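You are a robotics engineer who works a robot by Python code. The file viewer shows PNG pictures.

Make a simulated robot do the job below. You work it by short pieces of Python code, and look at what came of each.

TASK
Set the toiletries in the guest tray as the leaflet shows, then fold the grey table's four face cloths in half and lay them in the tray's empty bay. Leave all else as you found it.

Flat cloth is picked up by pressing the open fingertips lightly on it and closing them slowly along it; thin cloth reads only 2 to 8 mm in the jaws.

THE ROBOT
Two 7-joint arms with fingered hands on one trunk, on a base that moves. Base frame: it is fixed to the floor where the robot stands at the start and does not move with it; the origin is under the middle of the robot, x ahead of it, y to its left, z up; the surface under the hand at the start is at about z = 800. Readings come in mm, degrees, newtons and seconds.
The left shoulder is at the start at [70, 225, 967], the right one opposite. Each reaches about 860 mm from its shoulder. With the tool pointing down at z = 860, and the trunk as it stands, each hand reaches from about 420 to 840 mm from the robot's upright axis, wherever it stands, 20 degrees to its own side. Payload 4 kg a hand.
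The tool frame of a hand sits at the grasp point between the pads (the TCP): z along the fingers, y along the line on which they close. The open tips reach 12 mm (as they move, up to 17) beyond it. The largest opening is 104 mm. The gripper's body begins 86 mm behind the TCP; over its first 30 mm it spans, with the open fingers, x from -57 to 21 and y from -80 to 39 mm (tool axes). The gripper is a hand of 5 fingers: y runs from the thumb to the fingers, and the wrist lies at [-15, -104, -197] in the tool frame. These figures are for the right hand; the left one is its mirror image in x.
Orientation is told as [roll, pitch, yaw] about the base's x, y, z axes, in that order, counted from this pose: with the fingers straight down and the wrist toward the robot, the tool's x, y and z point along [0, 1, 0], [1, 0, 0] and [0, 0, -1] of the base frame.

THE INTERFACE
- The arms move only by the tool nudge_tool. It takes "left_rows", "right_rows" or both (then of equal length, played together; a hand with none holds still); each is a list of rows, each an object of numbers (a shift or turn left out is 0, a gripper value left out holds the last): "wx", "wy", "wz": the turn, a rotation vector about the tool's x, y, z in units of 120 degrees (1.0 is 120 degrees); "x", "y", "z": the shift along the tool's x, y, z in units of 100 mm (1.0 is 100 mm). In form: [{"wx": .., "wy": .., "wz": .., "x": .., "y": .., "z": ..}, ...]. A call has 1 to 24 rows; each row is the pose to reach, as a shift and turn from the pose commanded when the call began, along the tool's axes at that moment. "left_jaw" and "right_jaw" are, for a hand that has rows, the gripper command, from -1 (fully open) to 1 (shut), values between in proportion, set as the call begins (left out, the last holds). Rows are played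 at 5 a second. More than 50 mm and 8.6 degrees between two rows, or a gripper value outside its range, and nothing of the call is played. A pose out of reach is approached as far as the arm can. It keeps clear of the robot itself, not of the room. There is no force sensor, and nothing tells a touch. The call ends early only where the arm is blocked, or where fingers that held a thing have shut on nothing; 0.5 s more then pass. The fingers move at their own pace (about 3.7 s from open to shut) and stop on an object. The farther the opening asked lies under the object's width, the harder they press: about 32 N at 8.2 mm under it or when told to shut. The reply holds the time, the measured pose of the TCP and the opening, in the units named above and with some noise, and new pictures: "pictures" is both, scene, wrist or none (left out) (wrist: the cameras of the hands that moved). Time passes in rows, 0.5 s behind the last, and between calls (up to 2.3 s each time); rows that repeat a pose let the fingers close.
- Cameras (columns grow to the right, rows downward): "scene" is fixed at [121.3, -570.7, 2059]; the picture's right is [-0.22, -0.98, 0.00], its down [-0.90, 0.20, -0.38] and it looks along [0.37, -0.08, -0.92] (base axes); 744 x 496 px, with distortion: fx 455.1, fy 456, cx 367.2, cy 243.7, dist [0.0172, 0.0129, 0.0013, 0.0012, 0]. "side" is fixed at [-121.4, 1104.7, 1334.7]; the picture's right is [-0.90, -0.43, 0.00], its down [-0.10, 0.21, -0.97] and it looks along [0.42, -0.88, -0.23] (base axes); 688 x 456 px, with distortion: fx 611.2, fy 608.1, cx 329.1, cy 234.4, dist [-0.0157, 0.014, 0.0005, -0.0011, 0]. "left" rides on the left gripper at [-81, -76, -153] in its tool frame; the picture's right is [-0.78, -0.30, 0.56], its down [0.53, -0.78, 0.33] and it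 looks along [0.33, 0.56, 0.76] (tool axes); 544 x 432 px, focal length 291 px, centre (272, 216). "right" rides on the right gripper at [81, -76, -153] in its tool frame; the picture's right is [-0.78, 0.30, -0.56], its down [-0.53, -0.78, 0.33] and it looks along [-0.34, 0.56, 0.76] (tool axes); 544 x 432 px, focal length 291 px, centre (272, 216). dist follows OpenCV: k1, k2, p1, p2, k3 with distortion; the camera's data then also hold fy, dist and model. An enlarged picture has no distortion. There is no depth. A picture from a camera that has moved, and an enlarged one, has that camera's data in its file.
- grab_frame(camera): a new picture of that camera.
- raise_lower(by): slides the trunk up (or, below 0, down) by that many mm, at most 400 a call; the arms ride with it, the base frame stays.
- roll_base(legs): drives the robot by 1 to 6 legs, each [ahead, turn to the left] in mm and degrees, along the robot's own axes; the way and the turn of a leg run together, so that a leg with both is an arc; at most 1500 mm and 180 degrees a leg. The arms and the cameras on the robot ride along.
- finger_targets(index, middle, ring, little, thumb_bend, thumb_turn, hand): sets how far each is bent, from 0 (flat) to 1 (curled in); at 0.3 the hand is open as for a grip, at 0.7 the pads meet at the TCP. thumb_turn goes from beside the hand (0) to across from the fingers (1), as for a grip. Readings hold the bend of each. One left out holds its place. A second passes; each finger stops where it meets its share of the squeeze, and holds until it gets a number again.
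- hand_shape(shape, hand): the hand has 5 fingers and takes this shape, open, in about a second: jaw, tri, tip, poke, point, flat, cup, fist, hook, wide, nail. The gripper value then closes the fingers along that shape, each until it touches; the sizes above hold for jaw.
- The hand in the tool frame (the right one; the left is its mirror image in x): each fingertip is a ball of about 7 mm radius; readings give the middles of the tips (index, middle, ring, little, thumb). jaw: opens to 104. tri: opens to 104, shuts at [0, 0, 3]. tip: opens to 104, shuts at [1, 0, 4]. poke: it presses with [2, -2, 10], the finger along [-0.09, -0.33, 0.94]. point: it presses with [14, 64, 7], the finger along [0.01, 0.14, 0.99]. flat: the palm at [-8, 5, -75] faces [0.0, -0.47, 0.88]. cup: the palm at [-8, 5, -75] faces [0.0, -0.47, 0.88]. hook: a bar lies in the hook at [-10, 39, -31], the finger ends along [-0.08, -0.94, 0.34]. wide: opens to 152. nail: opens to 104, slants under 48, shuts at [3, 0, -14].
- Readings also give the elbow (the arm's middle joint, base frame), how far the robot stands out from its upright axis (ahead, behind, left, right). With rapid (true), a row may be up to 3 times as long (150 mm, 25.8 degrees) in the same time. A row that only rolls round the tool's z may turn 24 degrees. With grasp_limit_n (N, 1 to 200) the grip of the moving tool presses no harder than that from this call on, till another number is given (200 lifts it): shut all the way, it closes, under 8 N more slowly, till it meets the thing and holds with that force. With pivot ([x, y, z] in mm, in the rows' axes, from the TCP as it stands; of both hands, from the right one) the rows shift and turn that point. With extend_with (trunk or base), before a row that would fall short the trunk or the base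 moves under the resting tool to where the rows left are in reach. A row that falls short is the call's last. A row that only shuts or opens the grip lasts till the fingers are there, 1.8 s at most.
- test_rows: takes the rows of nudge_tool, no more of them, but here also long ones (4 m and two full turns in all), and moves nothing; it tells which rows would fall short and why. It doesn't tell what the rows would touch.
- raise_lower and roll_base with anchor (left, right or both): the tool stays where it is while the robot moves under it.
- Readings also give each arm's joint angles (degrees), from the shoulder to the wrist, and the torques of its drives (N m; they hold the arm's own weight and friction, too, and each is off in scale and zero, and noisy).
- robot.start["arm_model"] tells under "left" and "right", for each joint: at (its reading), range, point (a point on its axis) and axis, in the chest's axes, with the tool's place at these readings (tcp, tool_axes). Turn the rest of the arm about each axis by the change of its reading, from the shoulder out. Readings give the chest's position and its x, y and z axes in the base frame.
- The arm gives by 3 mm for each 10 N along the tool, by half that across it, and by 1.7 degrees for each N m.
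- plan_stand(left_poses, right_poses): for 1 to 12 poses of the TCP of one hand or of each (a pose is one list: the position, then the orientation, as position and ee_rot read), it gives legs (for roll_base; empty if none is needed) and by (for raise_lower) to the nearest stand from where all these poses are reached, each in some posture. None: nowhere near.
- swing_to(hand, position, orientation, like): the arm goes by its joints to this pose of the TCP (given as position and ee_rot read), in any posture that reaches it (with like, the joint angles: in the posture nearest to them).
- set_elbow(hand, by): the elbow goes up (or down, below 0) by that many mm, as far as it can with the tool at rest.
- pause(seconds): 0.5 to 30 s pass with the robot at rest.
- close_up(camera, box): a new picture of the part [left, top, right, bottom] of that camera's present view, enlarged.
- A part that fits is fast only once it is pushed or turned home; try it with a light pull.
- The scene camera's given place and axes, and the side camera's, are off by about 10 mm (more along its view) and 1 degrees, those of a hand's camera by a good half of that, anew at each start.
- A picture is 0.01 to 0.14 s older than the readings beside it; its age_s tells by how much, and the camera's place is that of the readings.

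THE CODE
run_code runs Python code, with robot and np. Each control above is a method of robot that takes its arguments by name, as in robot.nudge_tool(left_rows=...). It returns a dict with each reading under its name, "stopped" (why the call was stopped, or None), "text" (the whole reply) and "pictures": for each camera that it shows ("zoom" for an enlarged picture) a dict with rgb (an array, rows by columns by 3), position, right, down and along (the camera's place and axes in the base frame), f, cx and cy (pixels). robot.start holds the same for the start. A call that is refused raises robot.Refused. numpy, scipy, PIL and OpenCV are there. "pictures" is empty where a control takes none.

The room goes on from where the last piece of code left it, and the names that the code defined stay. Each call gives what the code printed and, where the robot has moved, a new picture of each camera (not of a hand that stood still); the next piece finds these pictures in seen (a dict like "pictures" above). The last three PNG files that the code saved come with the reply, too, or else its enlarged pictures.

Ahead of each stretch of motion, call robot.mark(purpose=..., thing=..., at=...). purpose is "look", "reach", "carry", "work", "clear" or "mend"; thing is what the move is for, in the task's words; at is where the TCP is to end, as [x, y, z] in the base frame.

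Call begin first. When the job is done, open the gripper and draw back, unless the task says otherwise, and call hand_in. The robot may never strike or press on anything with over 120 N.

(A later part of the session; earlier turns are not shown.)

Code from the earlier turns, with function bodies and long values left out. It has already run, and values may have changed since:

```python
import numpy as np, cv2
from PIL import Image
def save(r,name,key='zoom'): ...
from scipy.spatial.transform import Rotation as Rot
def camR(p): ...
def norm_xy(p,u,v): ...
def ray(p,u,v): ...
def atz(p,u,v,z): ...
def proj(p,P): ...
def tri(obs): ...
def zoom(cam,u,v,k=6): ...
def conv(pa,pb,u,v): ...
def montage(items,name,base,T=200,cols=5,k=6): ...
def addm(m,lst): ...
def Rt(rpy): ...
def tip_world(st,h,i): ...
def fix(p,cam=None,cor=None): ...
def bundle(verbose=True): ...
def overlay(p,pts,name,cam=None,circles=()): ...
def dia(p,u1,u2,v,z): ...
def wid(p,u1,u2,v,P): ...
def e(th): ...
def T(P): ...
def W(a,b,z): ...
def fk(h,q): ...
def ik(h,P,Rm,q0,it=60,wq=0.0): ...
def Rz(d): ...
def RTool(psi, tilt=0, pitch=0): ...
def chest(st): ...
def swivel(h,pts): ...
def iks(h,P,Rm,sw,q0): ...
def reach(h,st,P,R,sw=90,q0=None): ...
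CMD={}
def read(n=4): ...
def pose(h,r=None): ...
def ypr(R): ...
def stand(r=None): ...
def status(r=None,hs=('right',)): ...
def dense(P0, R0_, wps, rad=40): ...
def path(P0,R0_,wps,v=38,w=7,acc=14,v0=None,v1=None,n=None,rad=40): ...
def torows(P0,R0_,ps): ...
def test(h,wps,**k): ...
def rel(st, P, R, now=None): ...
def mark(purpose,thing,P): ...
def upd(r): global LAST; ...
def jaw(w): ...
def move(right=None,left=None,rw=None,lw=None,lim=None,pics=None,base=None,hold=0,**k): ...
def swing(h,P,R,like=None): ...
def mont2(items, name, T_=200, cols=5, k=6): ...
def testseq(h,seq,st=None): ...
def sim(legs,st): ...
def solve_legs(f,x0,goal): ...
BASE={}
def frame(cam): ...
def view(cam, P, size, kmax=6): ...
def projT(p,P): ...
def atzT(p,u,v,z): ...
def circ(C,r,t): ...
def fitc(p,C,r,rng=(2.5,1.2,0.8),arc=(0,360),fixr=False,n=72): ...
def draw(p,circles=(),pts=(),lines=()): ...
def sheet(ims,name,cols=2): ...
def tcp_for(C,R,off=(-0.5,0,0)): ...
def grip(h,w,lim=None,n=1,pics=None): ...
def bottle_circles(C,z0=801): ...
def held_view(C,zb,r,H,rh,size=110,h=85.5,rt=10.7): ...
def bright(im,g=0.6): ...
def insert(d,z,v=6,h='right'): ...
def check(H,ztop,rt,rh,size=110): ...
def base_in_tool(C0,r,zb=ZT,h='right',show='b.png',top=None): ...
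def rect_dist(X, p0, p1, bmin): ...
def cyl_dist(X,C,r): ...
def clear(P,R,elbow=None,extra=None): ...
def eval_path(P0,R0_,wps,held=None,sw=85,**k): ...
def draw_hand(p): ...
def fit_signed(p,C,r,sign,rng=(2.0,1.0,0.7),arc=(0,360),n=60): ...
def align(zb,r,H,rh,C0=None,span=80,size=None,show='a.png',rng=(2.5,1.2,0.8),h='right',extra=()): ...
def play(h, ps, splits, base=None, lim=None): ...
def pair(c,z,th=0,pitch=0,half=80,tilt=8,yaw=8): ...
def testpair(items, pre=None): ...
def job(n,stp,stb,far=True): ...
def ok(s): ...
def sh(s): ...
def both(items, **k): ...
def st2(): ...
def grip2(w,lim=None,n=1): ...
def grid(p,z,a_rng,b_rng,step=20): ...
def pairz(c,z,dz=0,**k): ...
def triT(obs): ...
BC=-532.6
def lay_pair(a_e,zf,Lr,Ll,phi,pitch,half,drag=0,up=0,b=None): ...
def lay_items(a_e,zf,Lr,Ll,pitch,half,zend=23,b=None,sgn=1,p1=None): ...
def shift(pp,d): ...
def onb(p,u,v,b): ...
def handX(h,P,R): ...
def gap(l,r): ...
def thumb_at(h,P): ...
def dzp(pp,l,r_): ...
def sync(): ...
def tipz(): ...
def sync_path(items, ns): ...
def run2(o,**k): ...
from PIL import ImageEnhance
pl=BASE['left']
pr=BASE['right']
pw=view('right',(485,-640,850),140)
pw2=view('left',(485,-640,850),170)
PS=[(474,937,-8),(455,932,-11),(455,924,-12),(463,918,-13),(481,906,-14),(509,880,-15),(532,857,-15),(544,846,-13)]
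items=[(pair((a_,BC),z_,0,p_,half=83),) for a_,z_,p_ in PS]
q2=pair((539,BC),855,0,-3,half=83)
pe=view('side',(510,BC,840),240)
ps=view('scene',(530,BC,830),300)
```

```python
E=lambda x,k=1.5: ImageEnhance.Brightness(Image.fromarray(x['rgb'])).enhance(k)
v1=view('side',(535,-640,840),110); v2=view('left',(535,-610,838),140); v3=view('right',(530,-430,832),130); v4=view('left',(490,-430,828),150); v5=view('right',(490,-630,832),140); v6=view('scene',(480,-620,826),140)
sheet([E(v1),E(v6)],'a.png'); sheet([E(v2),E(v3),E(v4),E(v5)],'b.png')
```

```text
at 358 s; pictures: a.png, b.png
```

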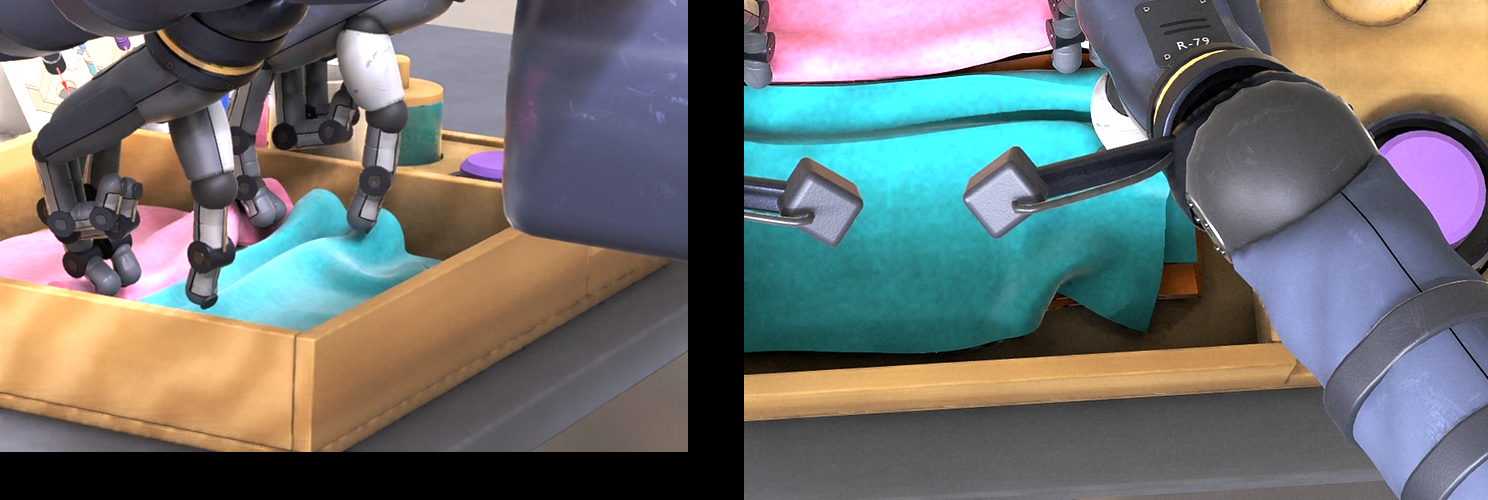

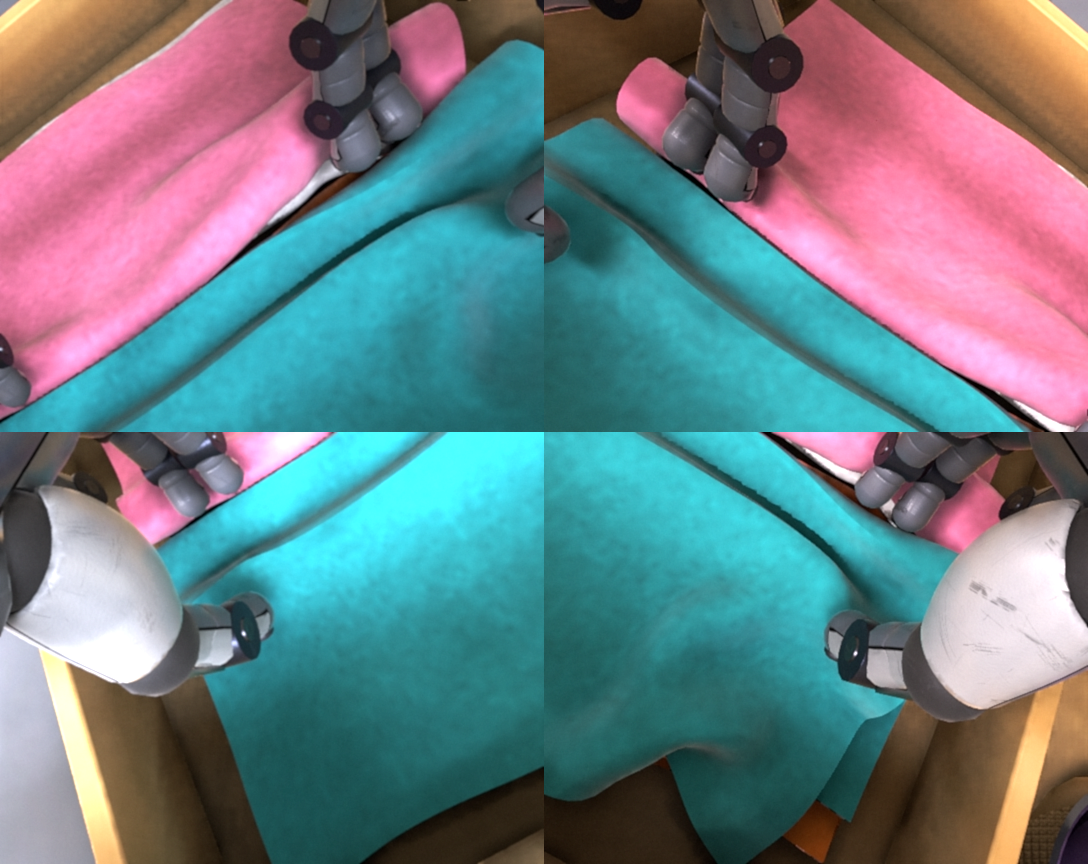

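```python
print('far ridge R end',triT([(v1,322,189),(v2,515,41)]))
print('near ridge R end',onb(v1,388,211,-652), 'near crest',onb(v1,318,238,-600), triT([(v1,318,238),(v2,440,208)]))
print('valley scene',[atzT(ps,u-744,v,832) for u,v in [(985,236),(1100,235),(1180,224),(1245,222)]])
print('fold scene',[atzT(ps,u-744,v,835) for u,v in [(985,200),(1100,197),(1180,190),(1245,191)]])
print('top NR',triT([(v6,1146-744,332),(v5,718-544,862-432)]),'bot NR',triT([(v6,1196-744,263),(v5,852-544,821-432)]),'wrinkle',triT([(v6,1068-744,280),(v5,690-544,748-432)]))
print('top NL',atzT(ps,916-744,414,822),atzT(ps,1050-744,403,822))
# valley and fold at left: two hand cameras and scene
def ray_pl(p,u,v,b): return onb(p,u,v,b)
for b_ in (-440,-470,-520):
    print(b_,'right cam crest line',[np.round(onb(v3,u-544,v,b_)).tolist() for u,v in [(590,197),(640,238),(700,290),(800,357)]])
print('L end far ridge',onb(v3,598-544,119,-410),'pink L end',onb(v3,650-544,57,-408))
tipz()
```

```text
far ridge R end (array([ 559.6, -658.7,  854. ]), [2.6, 2.6])
near ridge R end [ 514.  -652.   849.3] near crest [ 529.1 -600.   843.6] (array([ 535.2, -611.5,  840.2]), [0.4, 0.4])
valley scene [array([ 543.2, -453.1,  832. ]), array([ 539.6, -522.8,  832. ]), array([ 543.5, -571.7,  832. ]), array([ 542.3, -611.3,  832. ])]
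fold scene [array([ 564.8, -454. ,  835. ]), array([ 562.5, -524. ,  835. ]), array([ 563.9, -573. ,  835. ]), array([ 560.9, -612.5,  835. ])]
top NR (array([ 445.4, -632.1,  801.3]), [1.7, 1.7]) bot NR (array([ 472.6, -657.4,  824.5]), [0.6, 0.6]) wrinkle (array([ 466.9, -598.4,  829.3]), [0.2, 0.2])
top NL [ 440.3 -408.7  822. ] [ 442.  -488.2  822. ]
-440 right cam crest line [[537.0, -440.0, 845.0], [546.0, -440.0, 817.0], [563.0, -440.0, 765.0], [626.0, -440.0, 605.0]]
-470 right cam crest line [[520.0, -470.0, 886.0], [527.0, -470.0, 865.0], [540.0, -470.0, 825.0], [588.0, -470.0, 703.0]]
-520 right cam crest line [[492.0, -520.0, 955.0], [495.0, -520.0, 945.0], [501.0, -520.0, 926.0], [525.0, -520.0, 866.0]]
L end far ridge [ 565.8 -410.   832. ] pink L end [ 591.  -408.   842.5]
left tip centres [[563.0, -462.1, 851.2], [564.1, -445.0, 848.8], [513.6, -445.4, 854.2]]
right tip centres [[561.7, -602.8, 852.7], [564.4, -620.9, 849.5], [512.0, -619.3, 854.4]]
at 358 s; pictures: none, as the robot has not moved
```

```python
sync()
def thumbs(PLt,PRt,pitch,w=70,tiltR=6):
    pq=pair((0,0),0,0,pitch); pq['right']=pair((0,0),0,0,pitch,tilt=tiltR)['right']; tip=np.array([0,-(w/2+7.5),3.])
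    return {'left':(np.array(PLt,float)-pq['left'][1]@tip,pq['left'][1]),'right':(np.array(PRt,float)-pq['right'][1]@tip,pq['right'][1])}
s1=thumbs((515,-443,858),(512,-626,862),8); s2=thumbs((536,-442,850),(533,-630,858),20); s3=thumbs((538,-442,828.5),(535,-630,831),20); s4=thumbs((551,-442,828.5),(554,-630,831),20); s5=thumbs((566,-442,832),(578,-630,838),20)
seq=[(s1,),(s2,),(s3,),(s4,)]
print([np.round(x[0]['right'][0]).tolist() for x in seq],[round(gap(x[0]['left'],x[0]['right'])) for x in seq], testpair([(None,x[0]) for x in seq]+[(None,s5)]))
mark('work','teal face cloth',s5['right'][0])
r=run2(sync_path(seq,[3,4,4,4]),left_jaw=jaw(70),right_jaw=jaw(70))
st2(); tipz()
pe=view('side',(530,BC,840),240); ps=view('scene',(530,BC,830),300)
sheet([E(x,1.3) for x in (pe,ps,frame('left'),frame('right'))],'a.png')
```

```text
[[553.0, -620.0, 871.0], [572.0, -624.0, 875.0], [574.0, -624.0, 848.0], [593.0, -624.0, 848.0]] [24, 29, 29, 29] every row is in reach
t 361.1 stopped: None stand [  95.5 -228.    -2.1 1178.8]
  left [ 587.7 -447.2  846.2] rpy [ -5.1 -19.4  -8.4] w 71.8 q [ 57.  -8. -91.  85.   1. -84.  91.] elbow [ 443.  -80. 1002.]
  right [ 591.9 -624.5  848.1] rpy [  3.4 -19.6   8.5] w 70.9 q [ 56.  85. -89. 111.   6. -15.  81.] elbow [ 187. -784. 1152.]
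    left dz to command 0.5 tips [[-8.7, 41.3, 4.4], [8.7, 41.9, 3.8], [-0.6, -44.3, 3.0]]
    right dz to command -0.1 tips [[9.1, 41.8, 3.9], [-9.8, 41.7, 3.9], [1.3, -44.6, 3.6]]
left tip centres [[626.1, -462.0, 856.5], [629.5, -445.0, 855.8], [547.2, -442.0, 828.7]]
right tip centres [[630.6, -609.3, 859.0], [633.6, -628.0, 857.9], [551.3, -629.0, 829.8]]
at 361 s; pictures: scene, right, left, side, a.png
```

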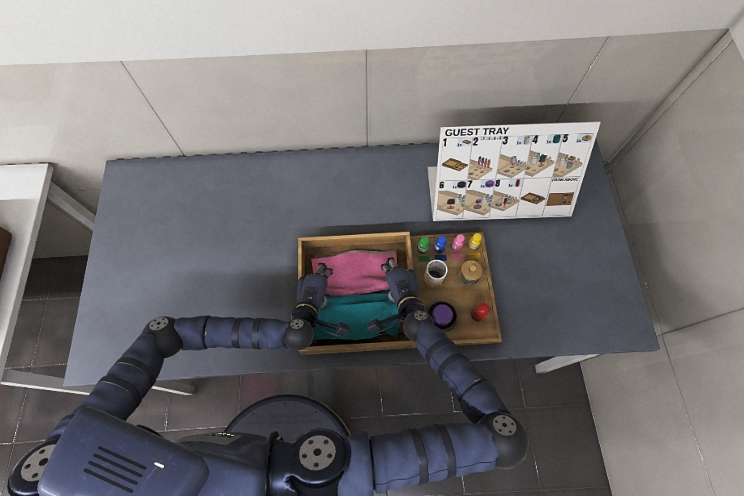

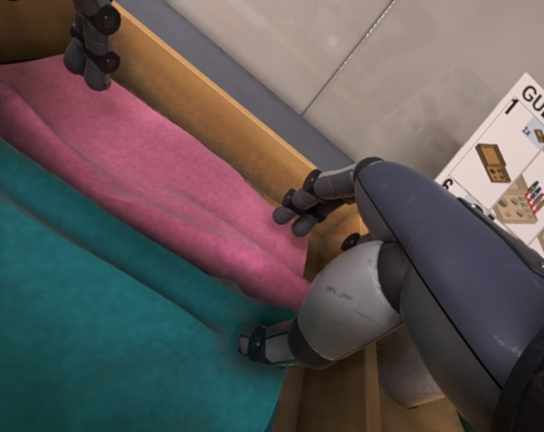

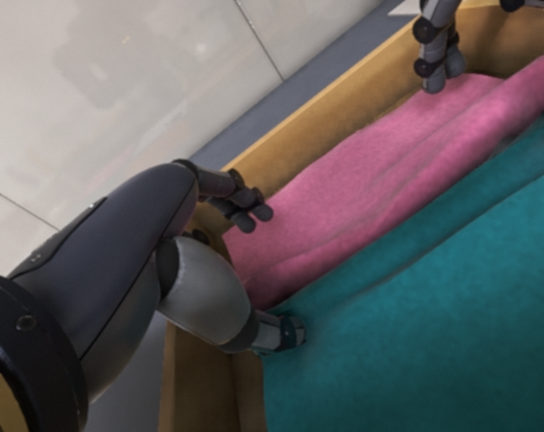

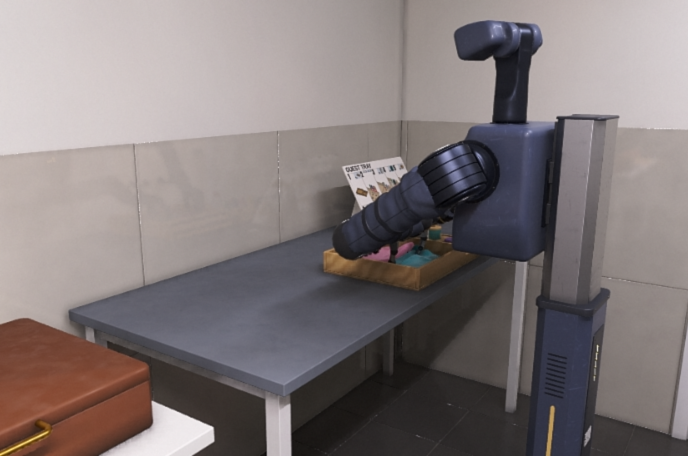

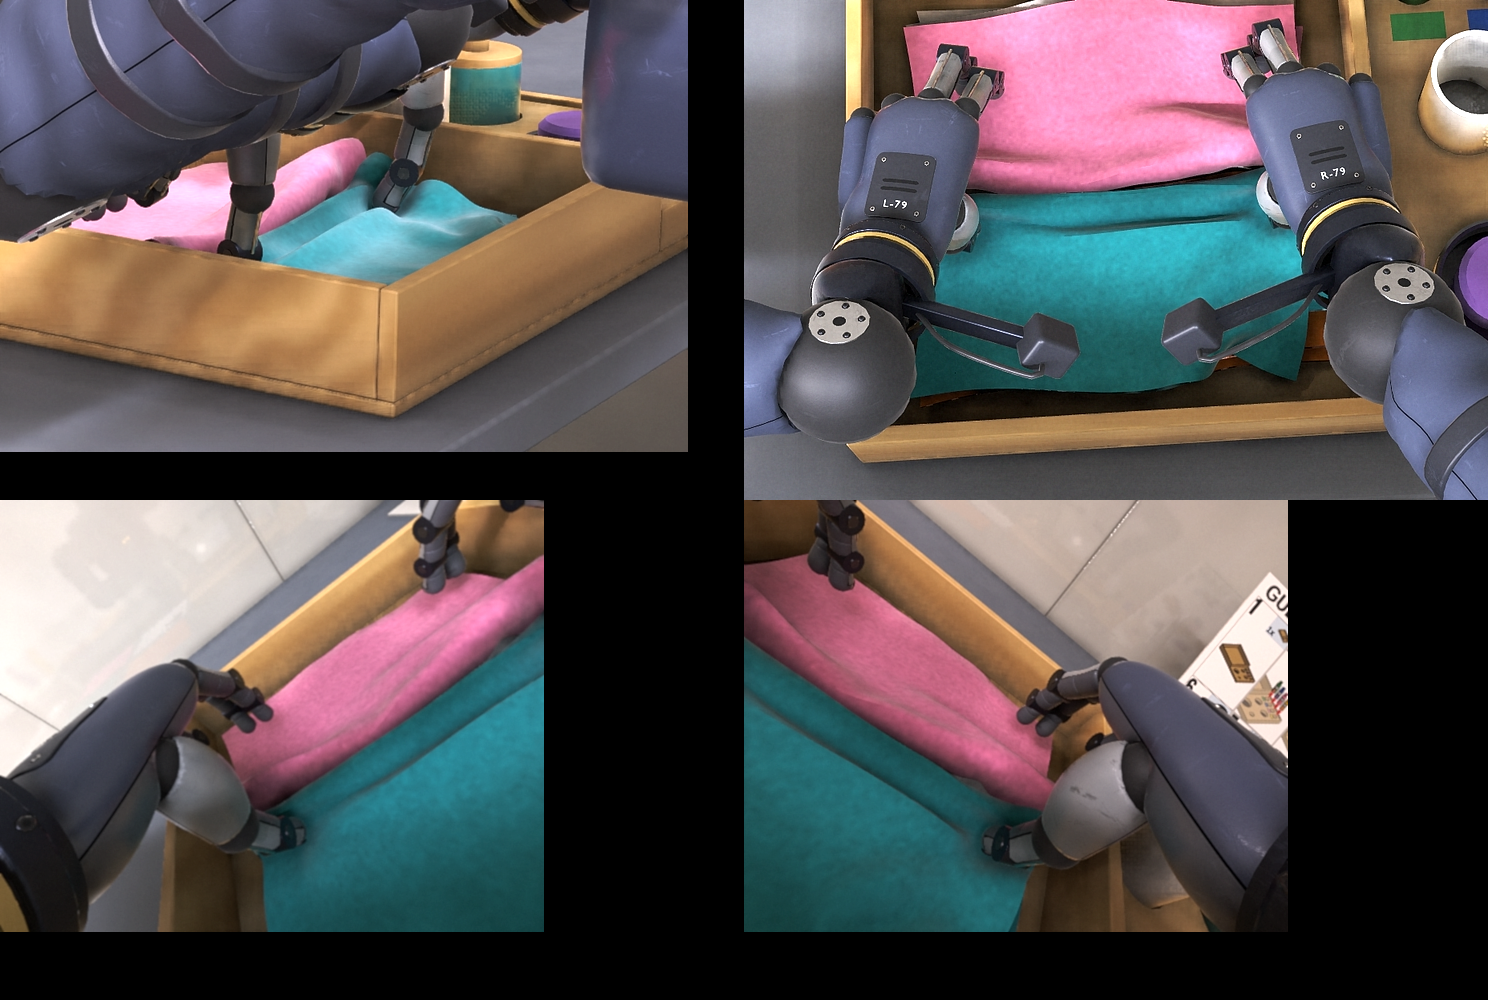

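```python
v6=view('scene',(480,-620,826),140); v7=view('scene',(470,-450,826),140)
sheet([E(v7,1.9),E(v6,1.9)],'a.png')
```

```text
at 361 s; pictures: a.png
```

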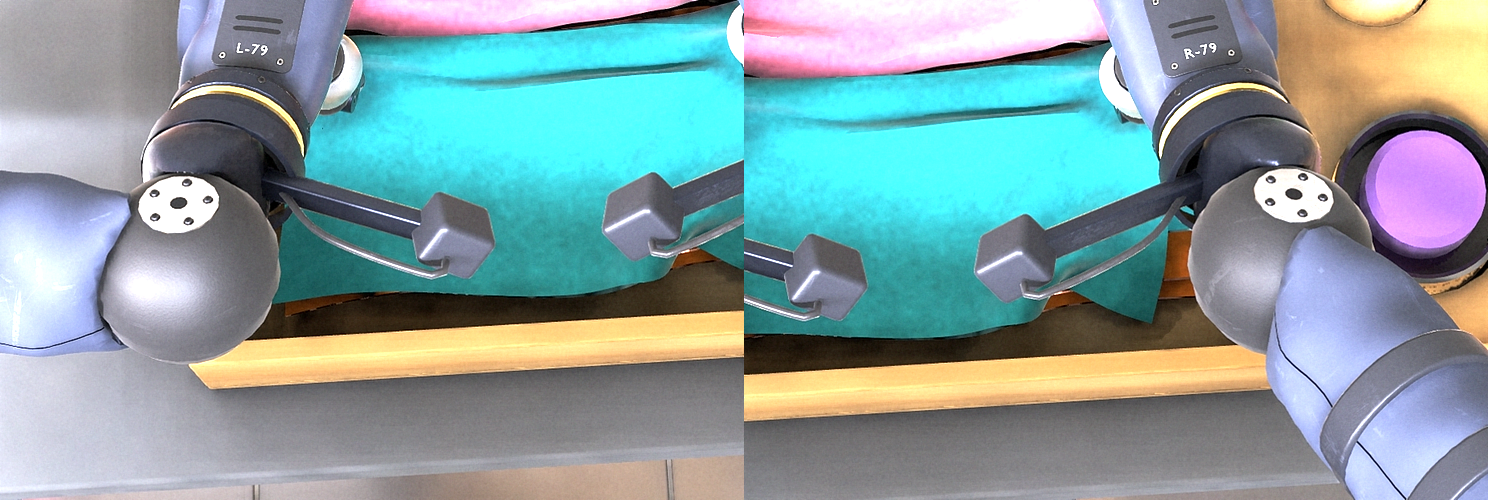

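```python
mark('mend','teal face cloth',thumbs((551,-442,828.5),(524,-630,830),20)['right'][0])
s6=thumbs((551,-442,828.5),(535,-630,830.5),20)
r=run2(sync_path([(s6,)],[5]))
st2(); tipz()
pe=view('side',(530,-600,840),170); v6=view('scene',(480,-620,826),140)
sheet([E(x,1.6) for x in (pe,v6,frame('left'),frame('right'))],'a.png')
```

```text
t 362.6 stopped: None stand [  95.9 -228.2   -2.1 1178.8]
  left [ 588.2 -447.3  845.8] rpy [ -5.1 -19.5  -8.5] w 69.8 q [ 57.  -8. -91.  85.   1. -84.  91.] elbow [ 443.  -81. 1002.]
  right [ 573.5 -624.2  847.7] rpy [  3.3 -19.8   8.4] w 70.2 q [ 53.  88. -88. 114.  -2. -15.  88.] elbow [ 174. -785. 1159.]
    left dz to command 0.1 tips [[-8.7, 41.3, 4.4], [8.7, 41.9, 3.8], [-1.4, -42.8, 2.4]]
    right dz to command -0.0 tips [[9.1, 41.8, 3.9], [-9.8, 41.7, 3.9], [-1.5, -41.7, 3.5]]
left tip centres [[626.6, -462.1, 856.2], [630.0, -445.1, 855.5], [548.8, -443.1, 829.4]]
right tip centres [[612.1, -609.1, 858.7], [615.2, -627.7, 857.6], [536.1, -631.1, 830.2]]
at 363 s; pictures: scene, right, side, a.png
```

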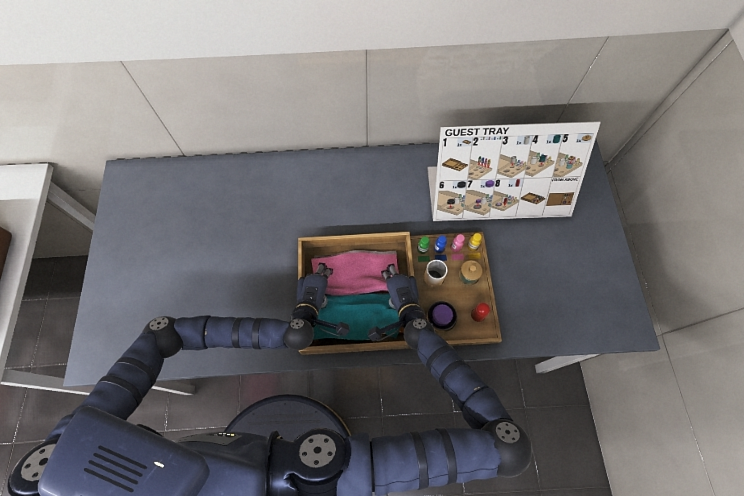

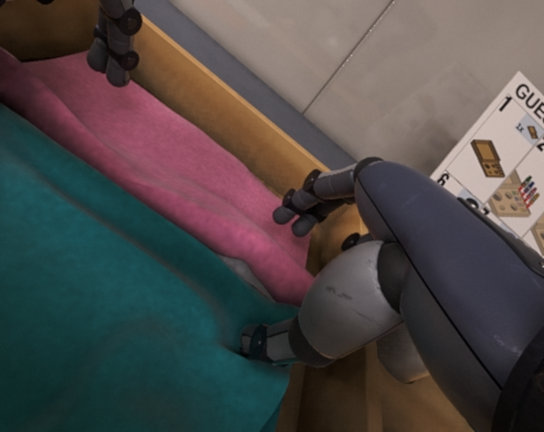

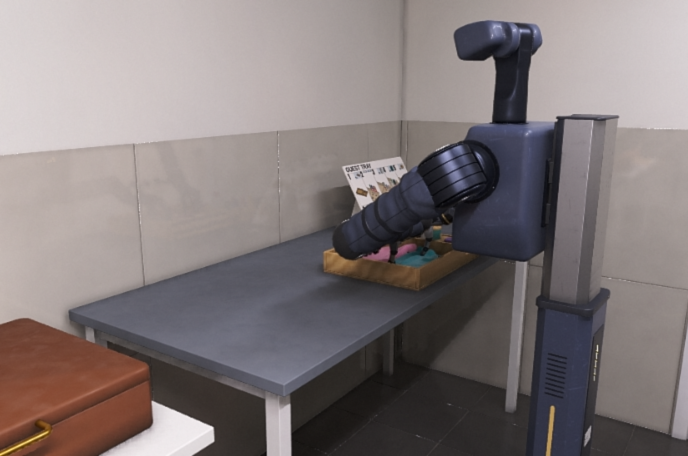

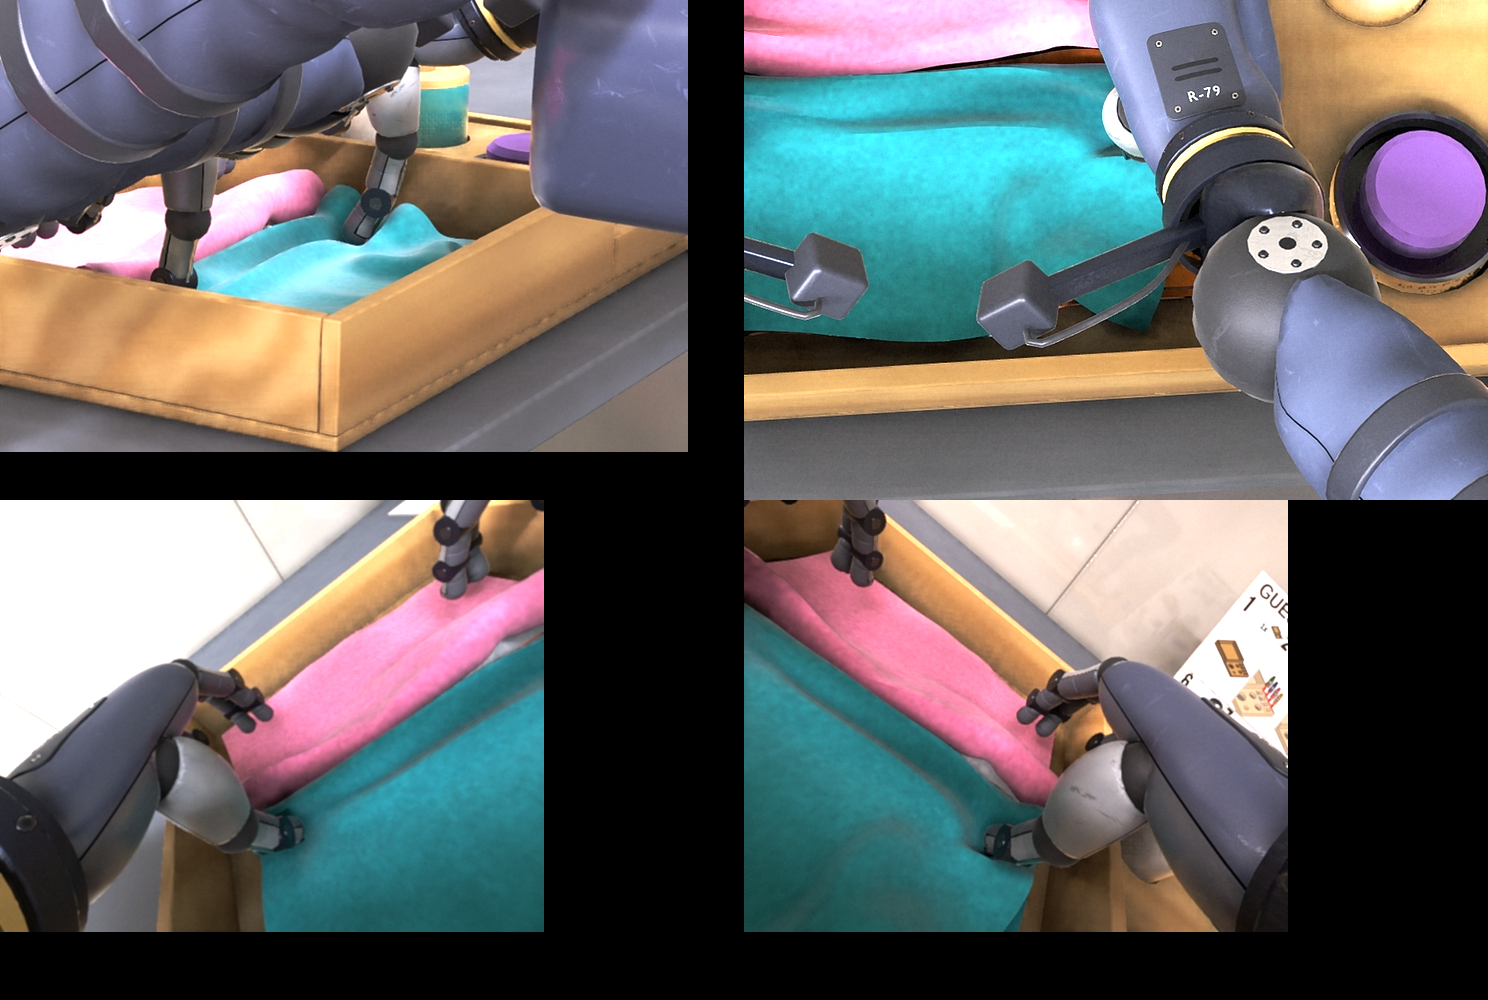

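```python
v8=view('scene',(470,-645,824),70); v9=view('right',(485,-648,824),90)
sheet([E(v8,2.0),E(v9,2.0)],'a.png')
print(projT(v8,np.array([[472.6,-650,824.5],[487,-650,824.5],[458,-650,816]])))
```

```text
[[382.6 244.6]
 [379.8 213.3]
 [384.2 280.3]]
at 363 s; pictures: a.png
```

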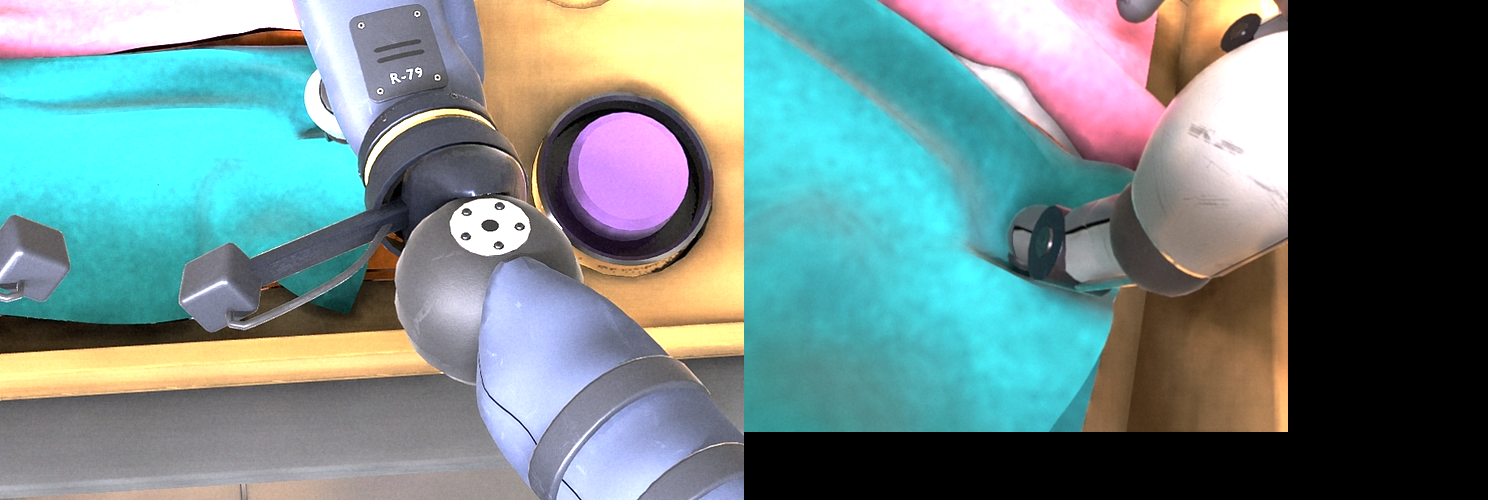

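```python
Lh=CMD['left']; Rp=RTool(4,5,0)
h1={'left':Lh,'right':(CMD['right'][0]+[-3,0,22],CMD['right'][1])}
h2={'left':Lh,'right':(np.array([521,-632,872.]),Rp)}
print(gap(Lh,h1['right']),gap(Lh,h2['right']),gap(Lh,(np.array([521,-632,840.]),Rp)),gap(Lh,(np.array([565,-634,860.]),Rp)))
mark('mend','teal face cloth',(521,-632,840))
r=move(right=[h1['right']+(10,),h2['right']],base=dict(CMD),rw=34,v=16,acc=8)
st2(); tipz()
pe=view('side',(530,-600,840),170); v6=view('scene',(500,-600,826),160); v2=view('left',(530,-620,840),150); v5=view('right',(500,-630,832),150)
sheet([E(x,1.4) for x in (pe,v6,v2,v5)],'a.png')
```

```text
34.44222143509559 53.372289075169135 35.31372899219622 52.33648893939389
t 364.6 stopped: None stand [  96.  -228.2   -2.1 1178.8]
  left [ 588.4 -447.4  845.8] rpy [ -5.  -19.5  -8.5] w 69.5 q [ 57.  -8. -91.  85.   1. -84.  91.] elbow [ 443.  -80. 1002.]
  right [ 521.  -632.   871.1] rpy [ 5.  -0.3  4.2] w 35.3 q [ 57.  92. -80. 120.  61. -34.  36.] elbow [ 153. -786. 1179.]
    left dz to command 0.1 tips [[-8.7, 41.3, 4.4], [8.7, 41.9, 3.8], [-1.4, -42.8, 2.4]]
    right dz to command -0.9 tips [[8.6, 24.3, 4.2], [-9.4, 24.5, 4.5], [0.1, -25.6, 4.0]]
left tip centres [[626.8, -462.2, 856.2], [630.2, -445.1, 855.5], [549.0, -443.1, 829.4]]
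right tip centres [[544.6, -621.4, 867.8], [546.2, -639.2, 865.9], [495.5, -633.4, 867.0]]
at 365 s; pictures: scene, right, side, a.png
```

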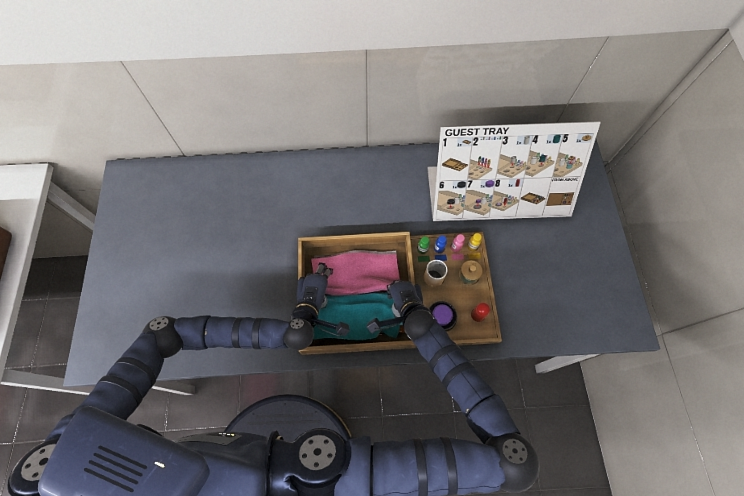

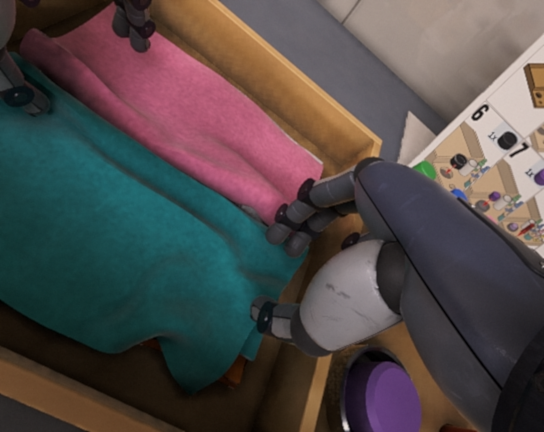

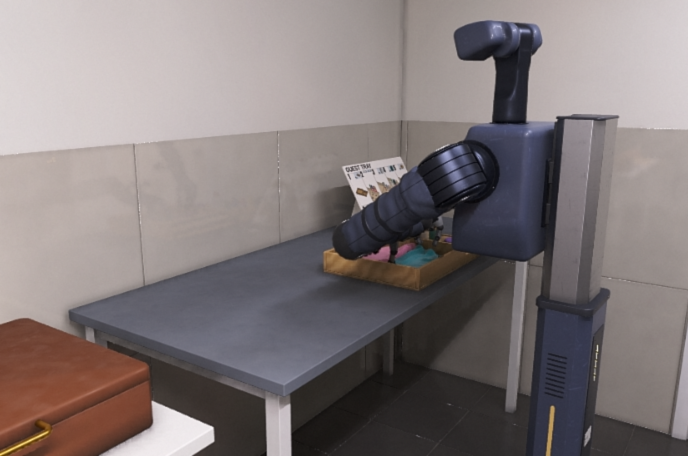

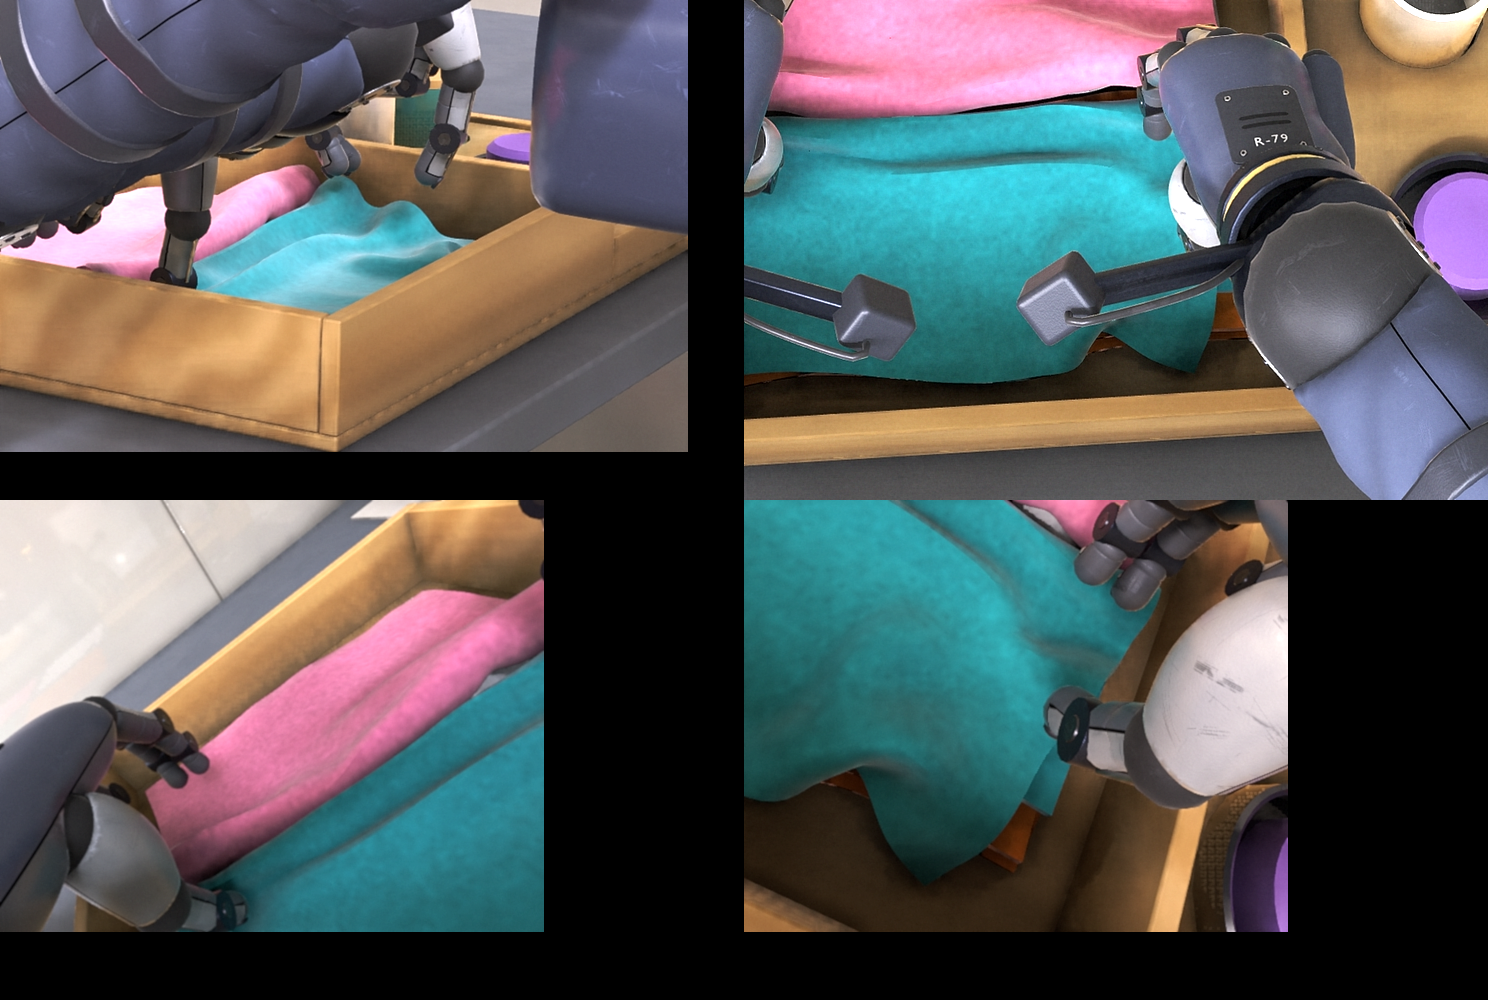

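```python
print('top NR',triT([(v6,454,373),(v5,183,386)]),'bot NR',atzT(v5,308,315,824.5),atzT(v6,1225-744,292,824.5))
print('orange top/bot',atzT(v5,276,361,816),atzT(v5,270,373,811))
for nm,(u,v) in dict(near=(403,201),valley=(378,208),far=(342,176),slope=(440,232)).items(): print(nm,[np.round(onb(pe,u,v,b_)).tolist() for b_ in (-648,-655)])
print('near ridge inner',[np.round(onb(pe,325,232,b_)).tolist() for b_ in (-590,-605)])
print('v5 crest',[np.round(atzT(v5,u,v,843)).tolist() for u,v in [(285,140),(330,165),(362,188)]], 'v5 edge',[np.round(atzT(v5,u,v,z)).tolist() for u,v,z in [(415,95,853),(378,160,838),(360,190,845)]])
im=grid(v5,840,(470,570),(-670,-580)) if False else None
pz=view('side',(525,-635,842),80); Image.fromarray(pz['rgb']).resize((1376,912),Image.BICUBIC).save('a.png')
```

```text
top NR (array([ 445.5, -634.9,  806.3]), [0.3, 0.3]) bot NR [ 479.3 -659.4  824.5] [ 478.3 -649.2  824.5]
orange top/bot [ 463.2 -658.1  816. ] [ 459.7 -659.8  811. ]
near [[519.0, -648.0, 845.0], [522.0, -655.0, 843.0]]
valley [[533.0, -648.0, 839.0], [537.0, -655.0, 837.0]]
far [[555.0, -648.0, 854.0], [559.0, -655.0, 852.0]]
slope [[496.0, -648.0, 831.0], [500.0, -655.0, 829.0]]
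near ridge inner [[535.0, -590.0, 838.0], [543.0, -605.0, 834.0]]
v5 crest [[522.0, -619.0, 843.0], [523.0, -638.0, 843.0], [522.0, -653.0, 843.0]] v5 edge [[562.0, -656.0, 853.0], [537.0, -658.0, 838.0], [520.0, -652.0, 845.0]]
at 365 s; pictures: a.png
```

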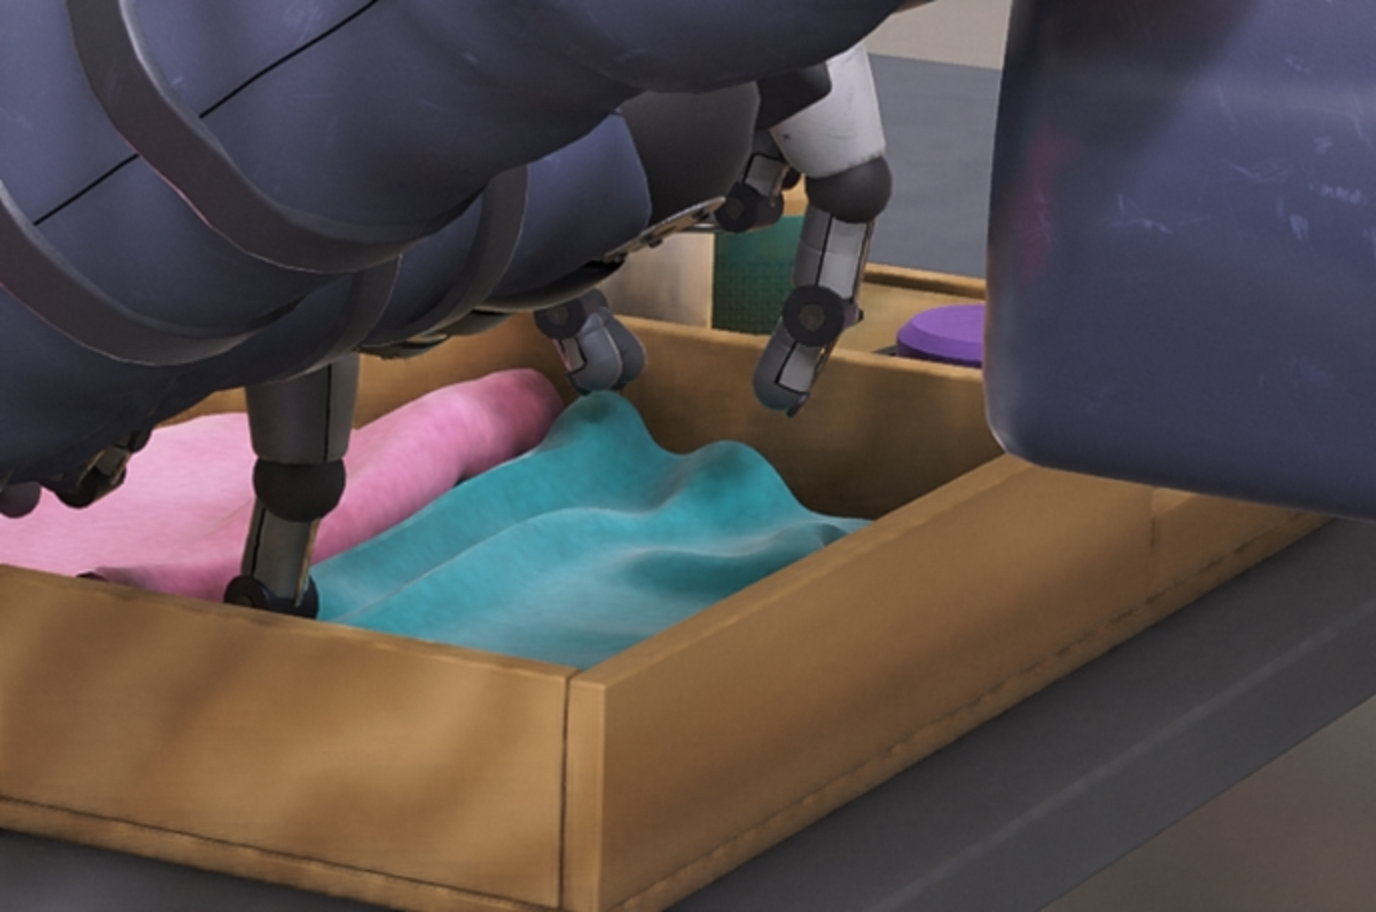

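```python
CMD['right']=pose('right')
def rth(P,pitch=20,w=50):
    R=Rot.from_euler('y',-pitch,degrees=True).as_matrix()@RTool(4,4,0); return {'left':CMD['left'],'right':(np.array(P,float)-R@np.array([0,-(w/2+7.5),3.]),R)}
seq=[(rth((518,-639,862),12),),(rth((530,-641,851)),),(rth((534,-641,841.5)),),(rth((550,-641,843)),),(rth((568,-641,846)),)]
print([np.round(x[0]['right'][0]).tolist() for x in seq],[round(gap(x[0]['left'],x[0]['right'])) for x in seq])
X,rr=handX('right',*seq[2][0]['right']); print('wall clearance',min(max(X[i,1]-rr[i]+682,X[i,2]-rr[i]-863) for i in range(len(X))))
X,rr=handX('right',*rth((595,-641,851))['right']); print('cup',(cyl_dist(X,(600,-753,897),29)-rr).min(),'green',(cyl_dist(X,(690,-722,905),18)-rr).min())
mark('mend','teal face cloth',rth((592,-641,851))['right'][0])
o=sync_path(seq,[3,2,2,3,3])
r=upd(robot.nudge_tool(right_rows=torows(*CMD['right'],o['right']),right_jaw=jaw(50))); CMD['right']=o['right'][-1]
st2(); tipz()
pe=view('side',(530,-600,840),170); v6=view('scene',(500,-600,826),160); v2=view('left',(530,-620,840),150); v5=frame('right')
sheet([E(x,1.4) for x in (pe,v6,v2,v5)],'a.png')
```

```text
[[549.0, -637.0, 872.0], [559.0, -639.0, 865.0], [563.0, -639.0, 855.0], [579.0, -639.0, 857.0], [597.0, -639.0, 860.0]] [42, 37, 35, 32, 33]
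wall clearance 24.554781883005376
cup 37.08262103768074 green 47.49272651572381
t 367.5 stopped: None stand [  96.2 -228.2   -2.1 1178.8]
  left [ 588.6 -447.3  845.6] rpy [ -5.  -19.5  -8.5] w 69.7 q [ 57.  -8. -91.  85.   1. -84.  91.] elbow [ 443.  -80. 1002.]
  right [ 597.2 -639.4  859.8] rpy [  2.6 -19.6   4. ] w 49.0 q [ 57.  86. -88. 112.   9. -19.  80.] elbow [ 183. -785. 1156.]
    left dz to command -0.1 tips [[-8.7, 41.3, 4.4], [8.7, 41.9, 3.8], [-1.4, -42.8, 2.4]]
    right dz to command -0.1 tips [[9.1, 32.5, 4.0], [-9.2, 32.5, 4.2], [-0.2, -32.5, 2.9]]
left tip centres [[627.0, -462.2, 856.0], [630.4, -445.1, 855.3], [549.2, -443.1, 829.2]]
right tip centres [[628.3, -627.9, 867.3], [629.9, -646.1, 866.4], [567.6, -641.6, 846.2]]
at 368 s; pictures: scene, right, side, a.png
```

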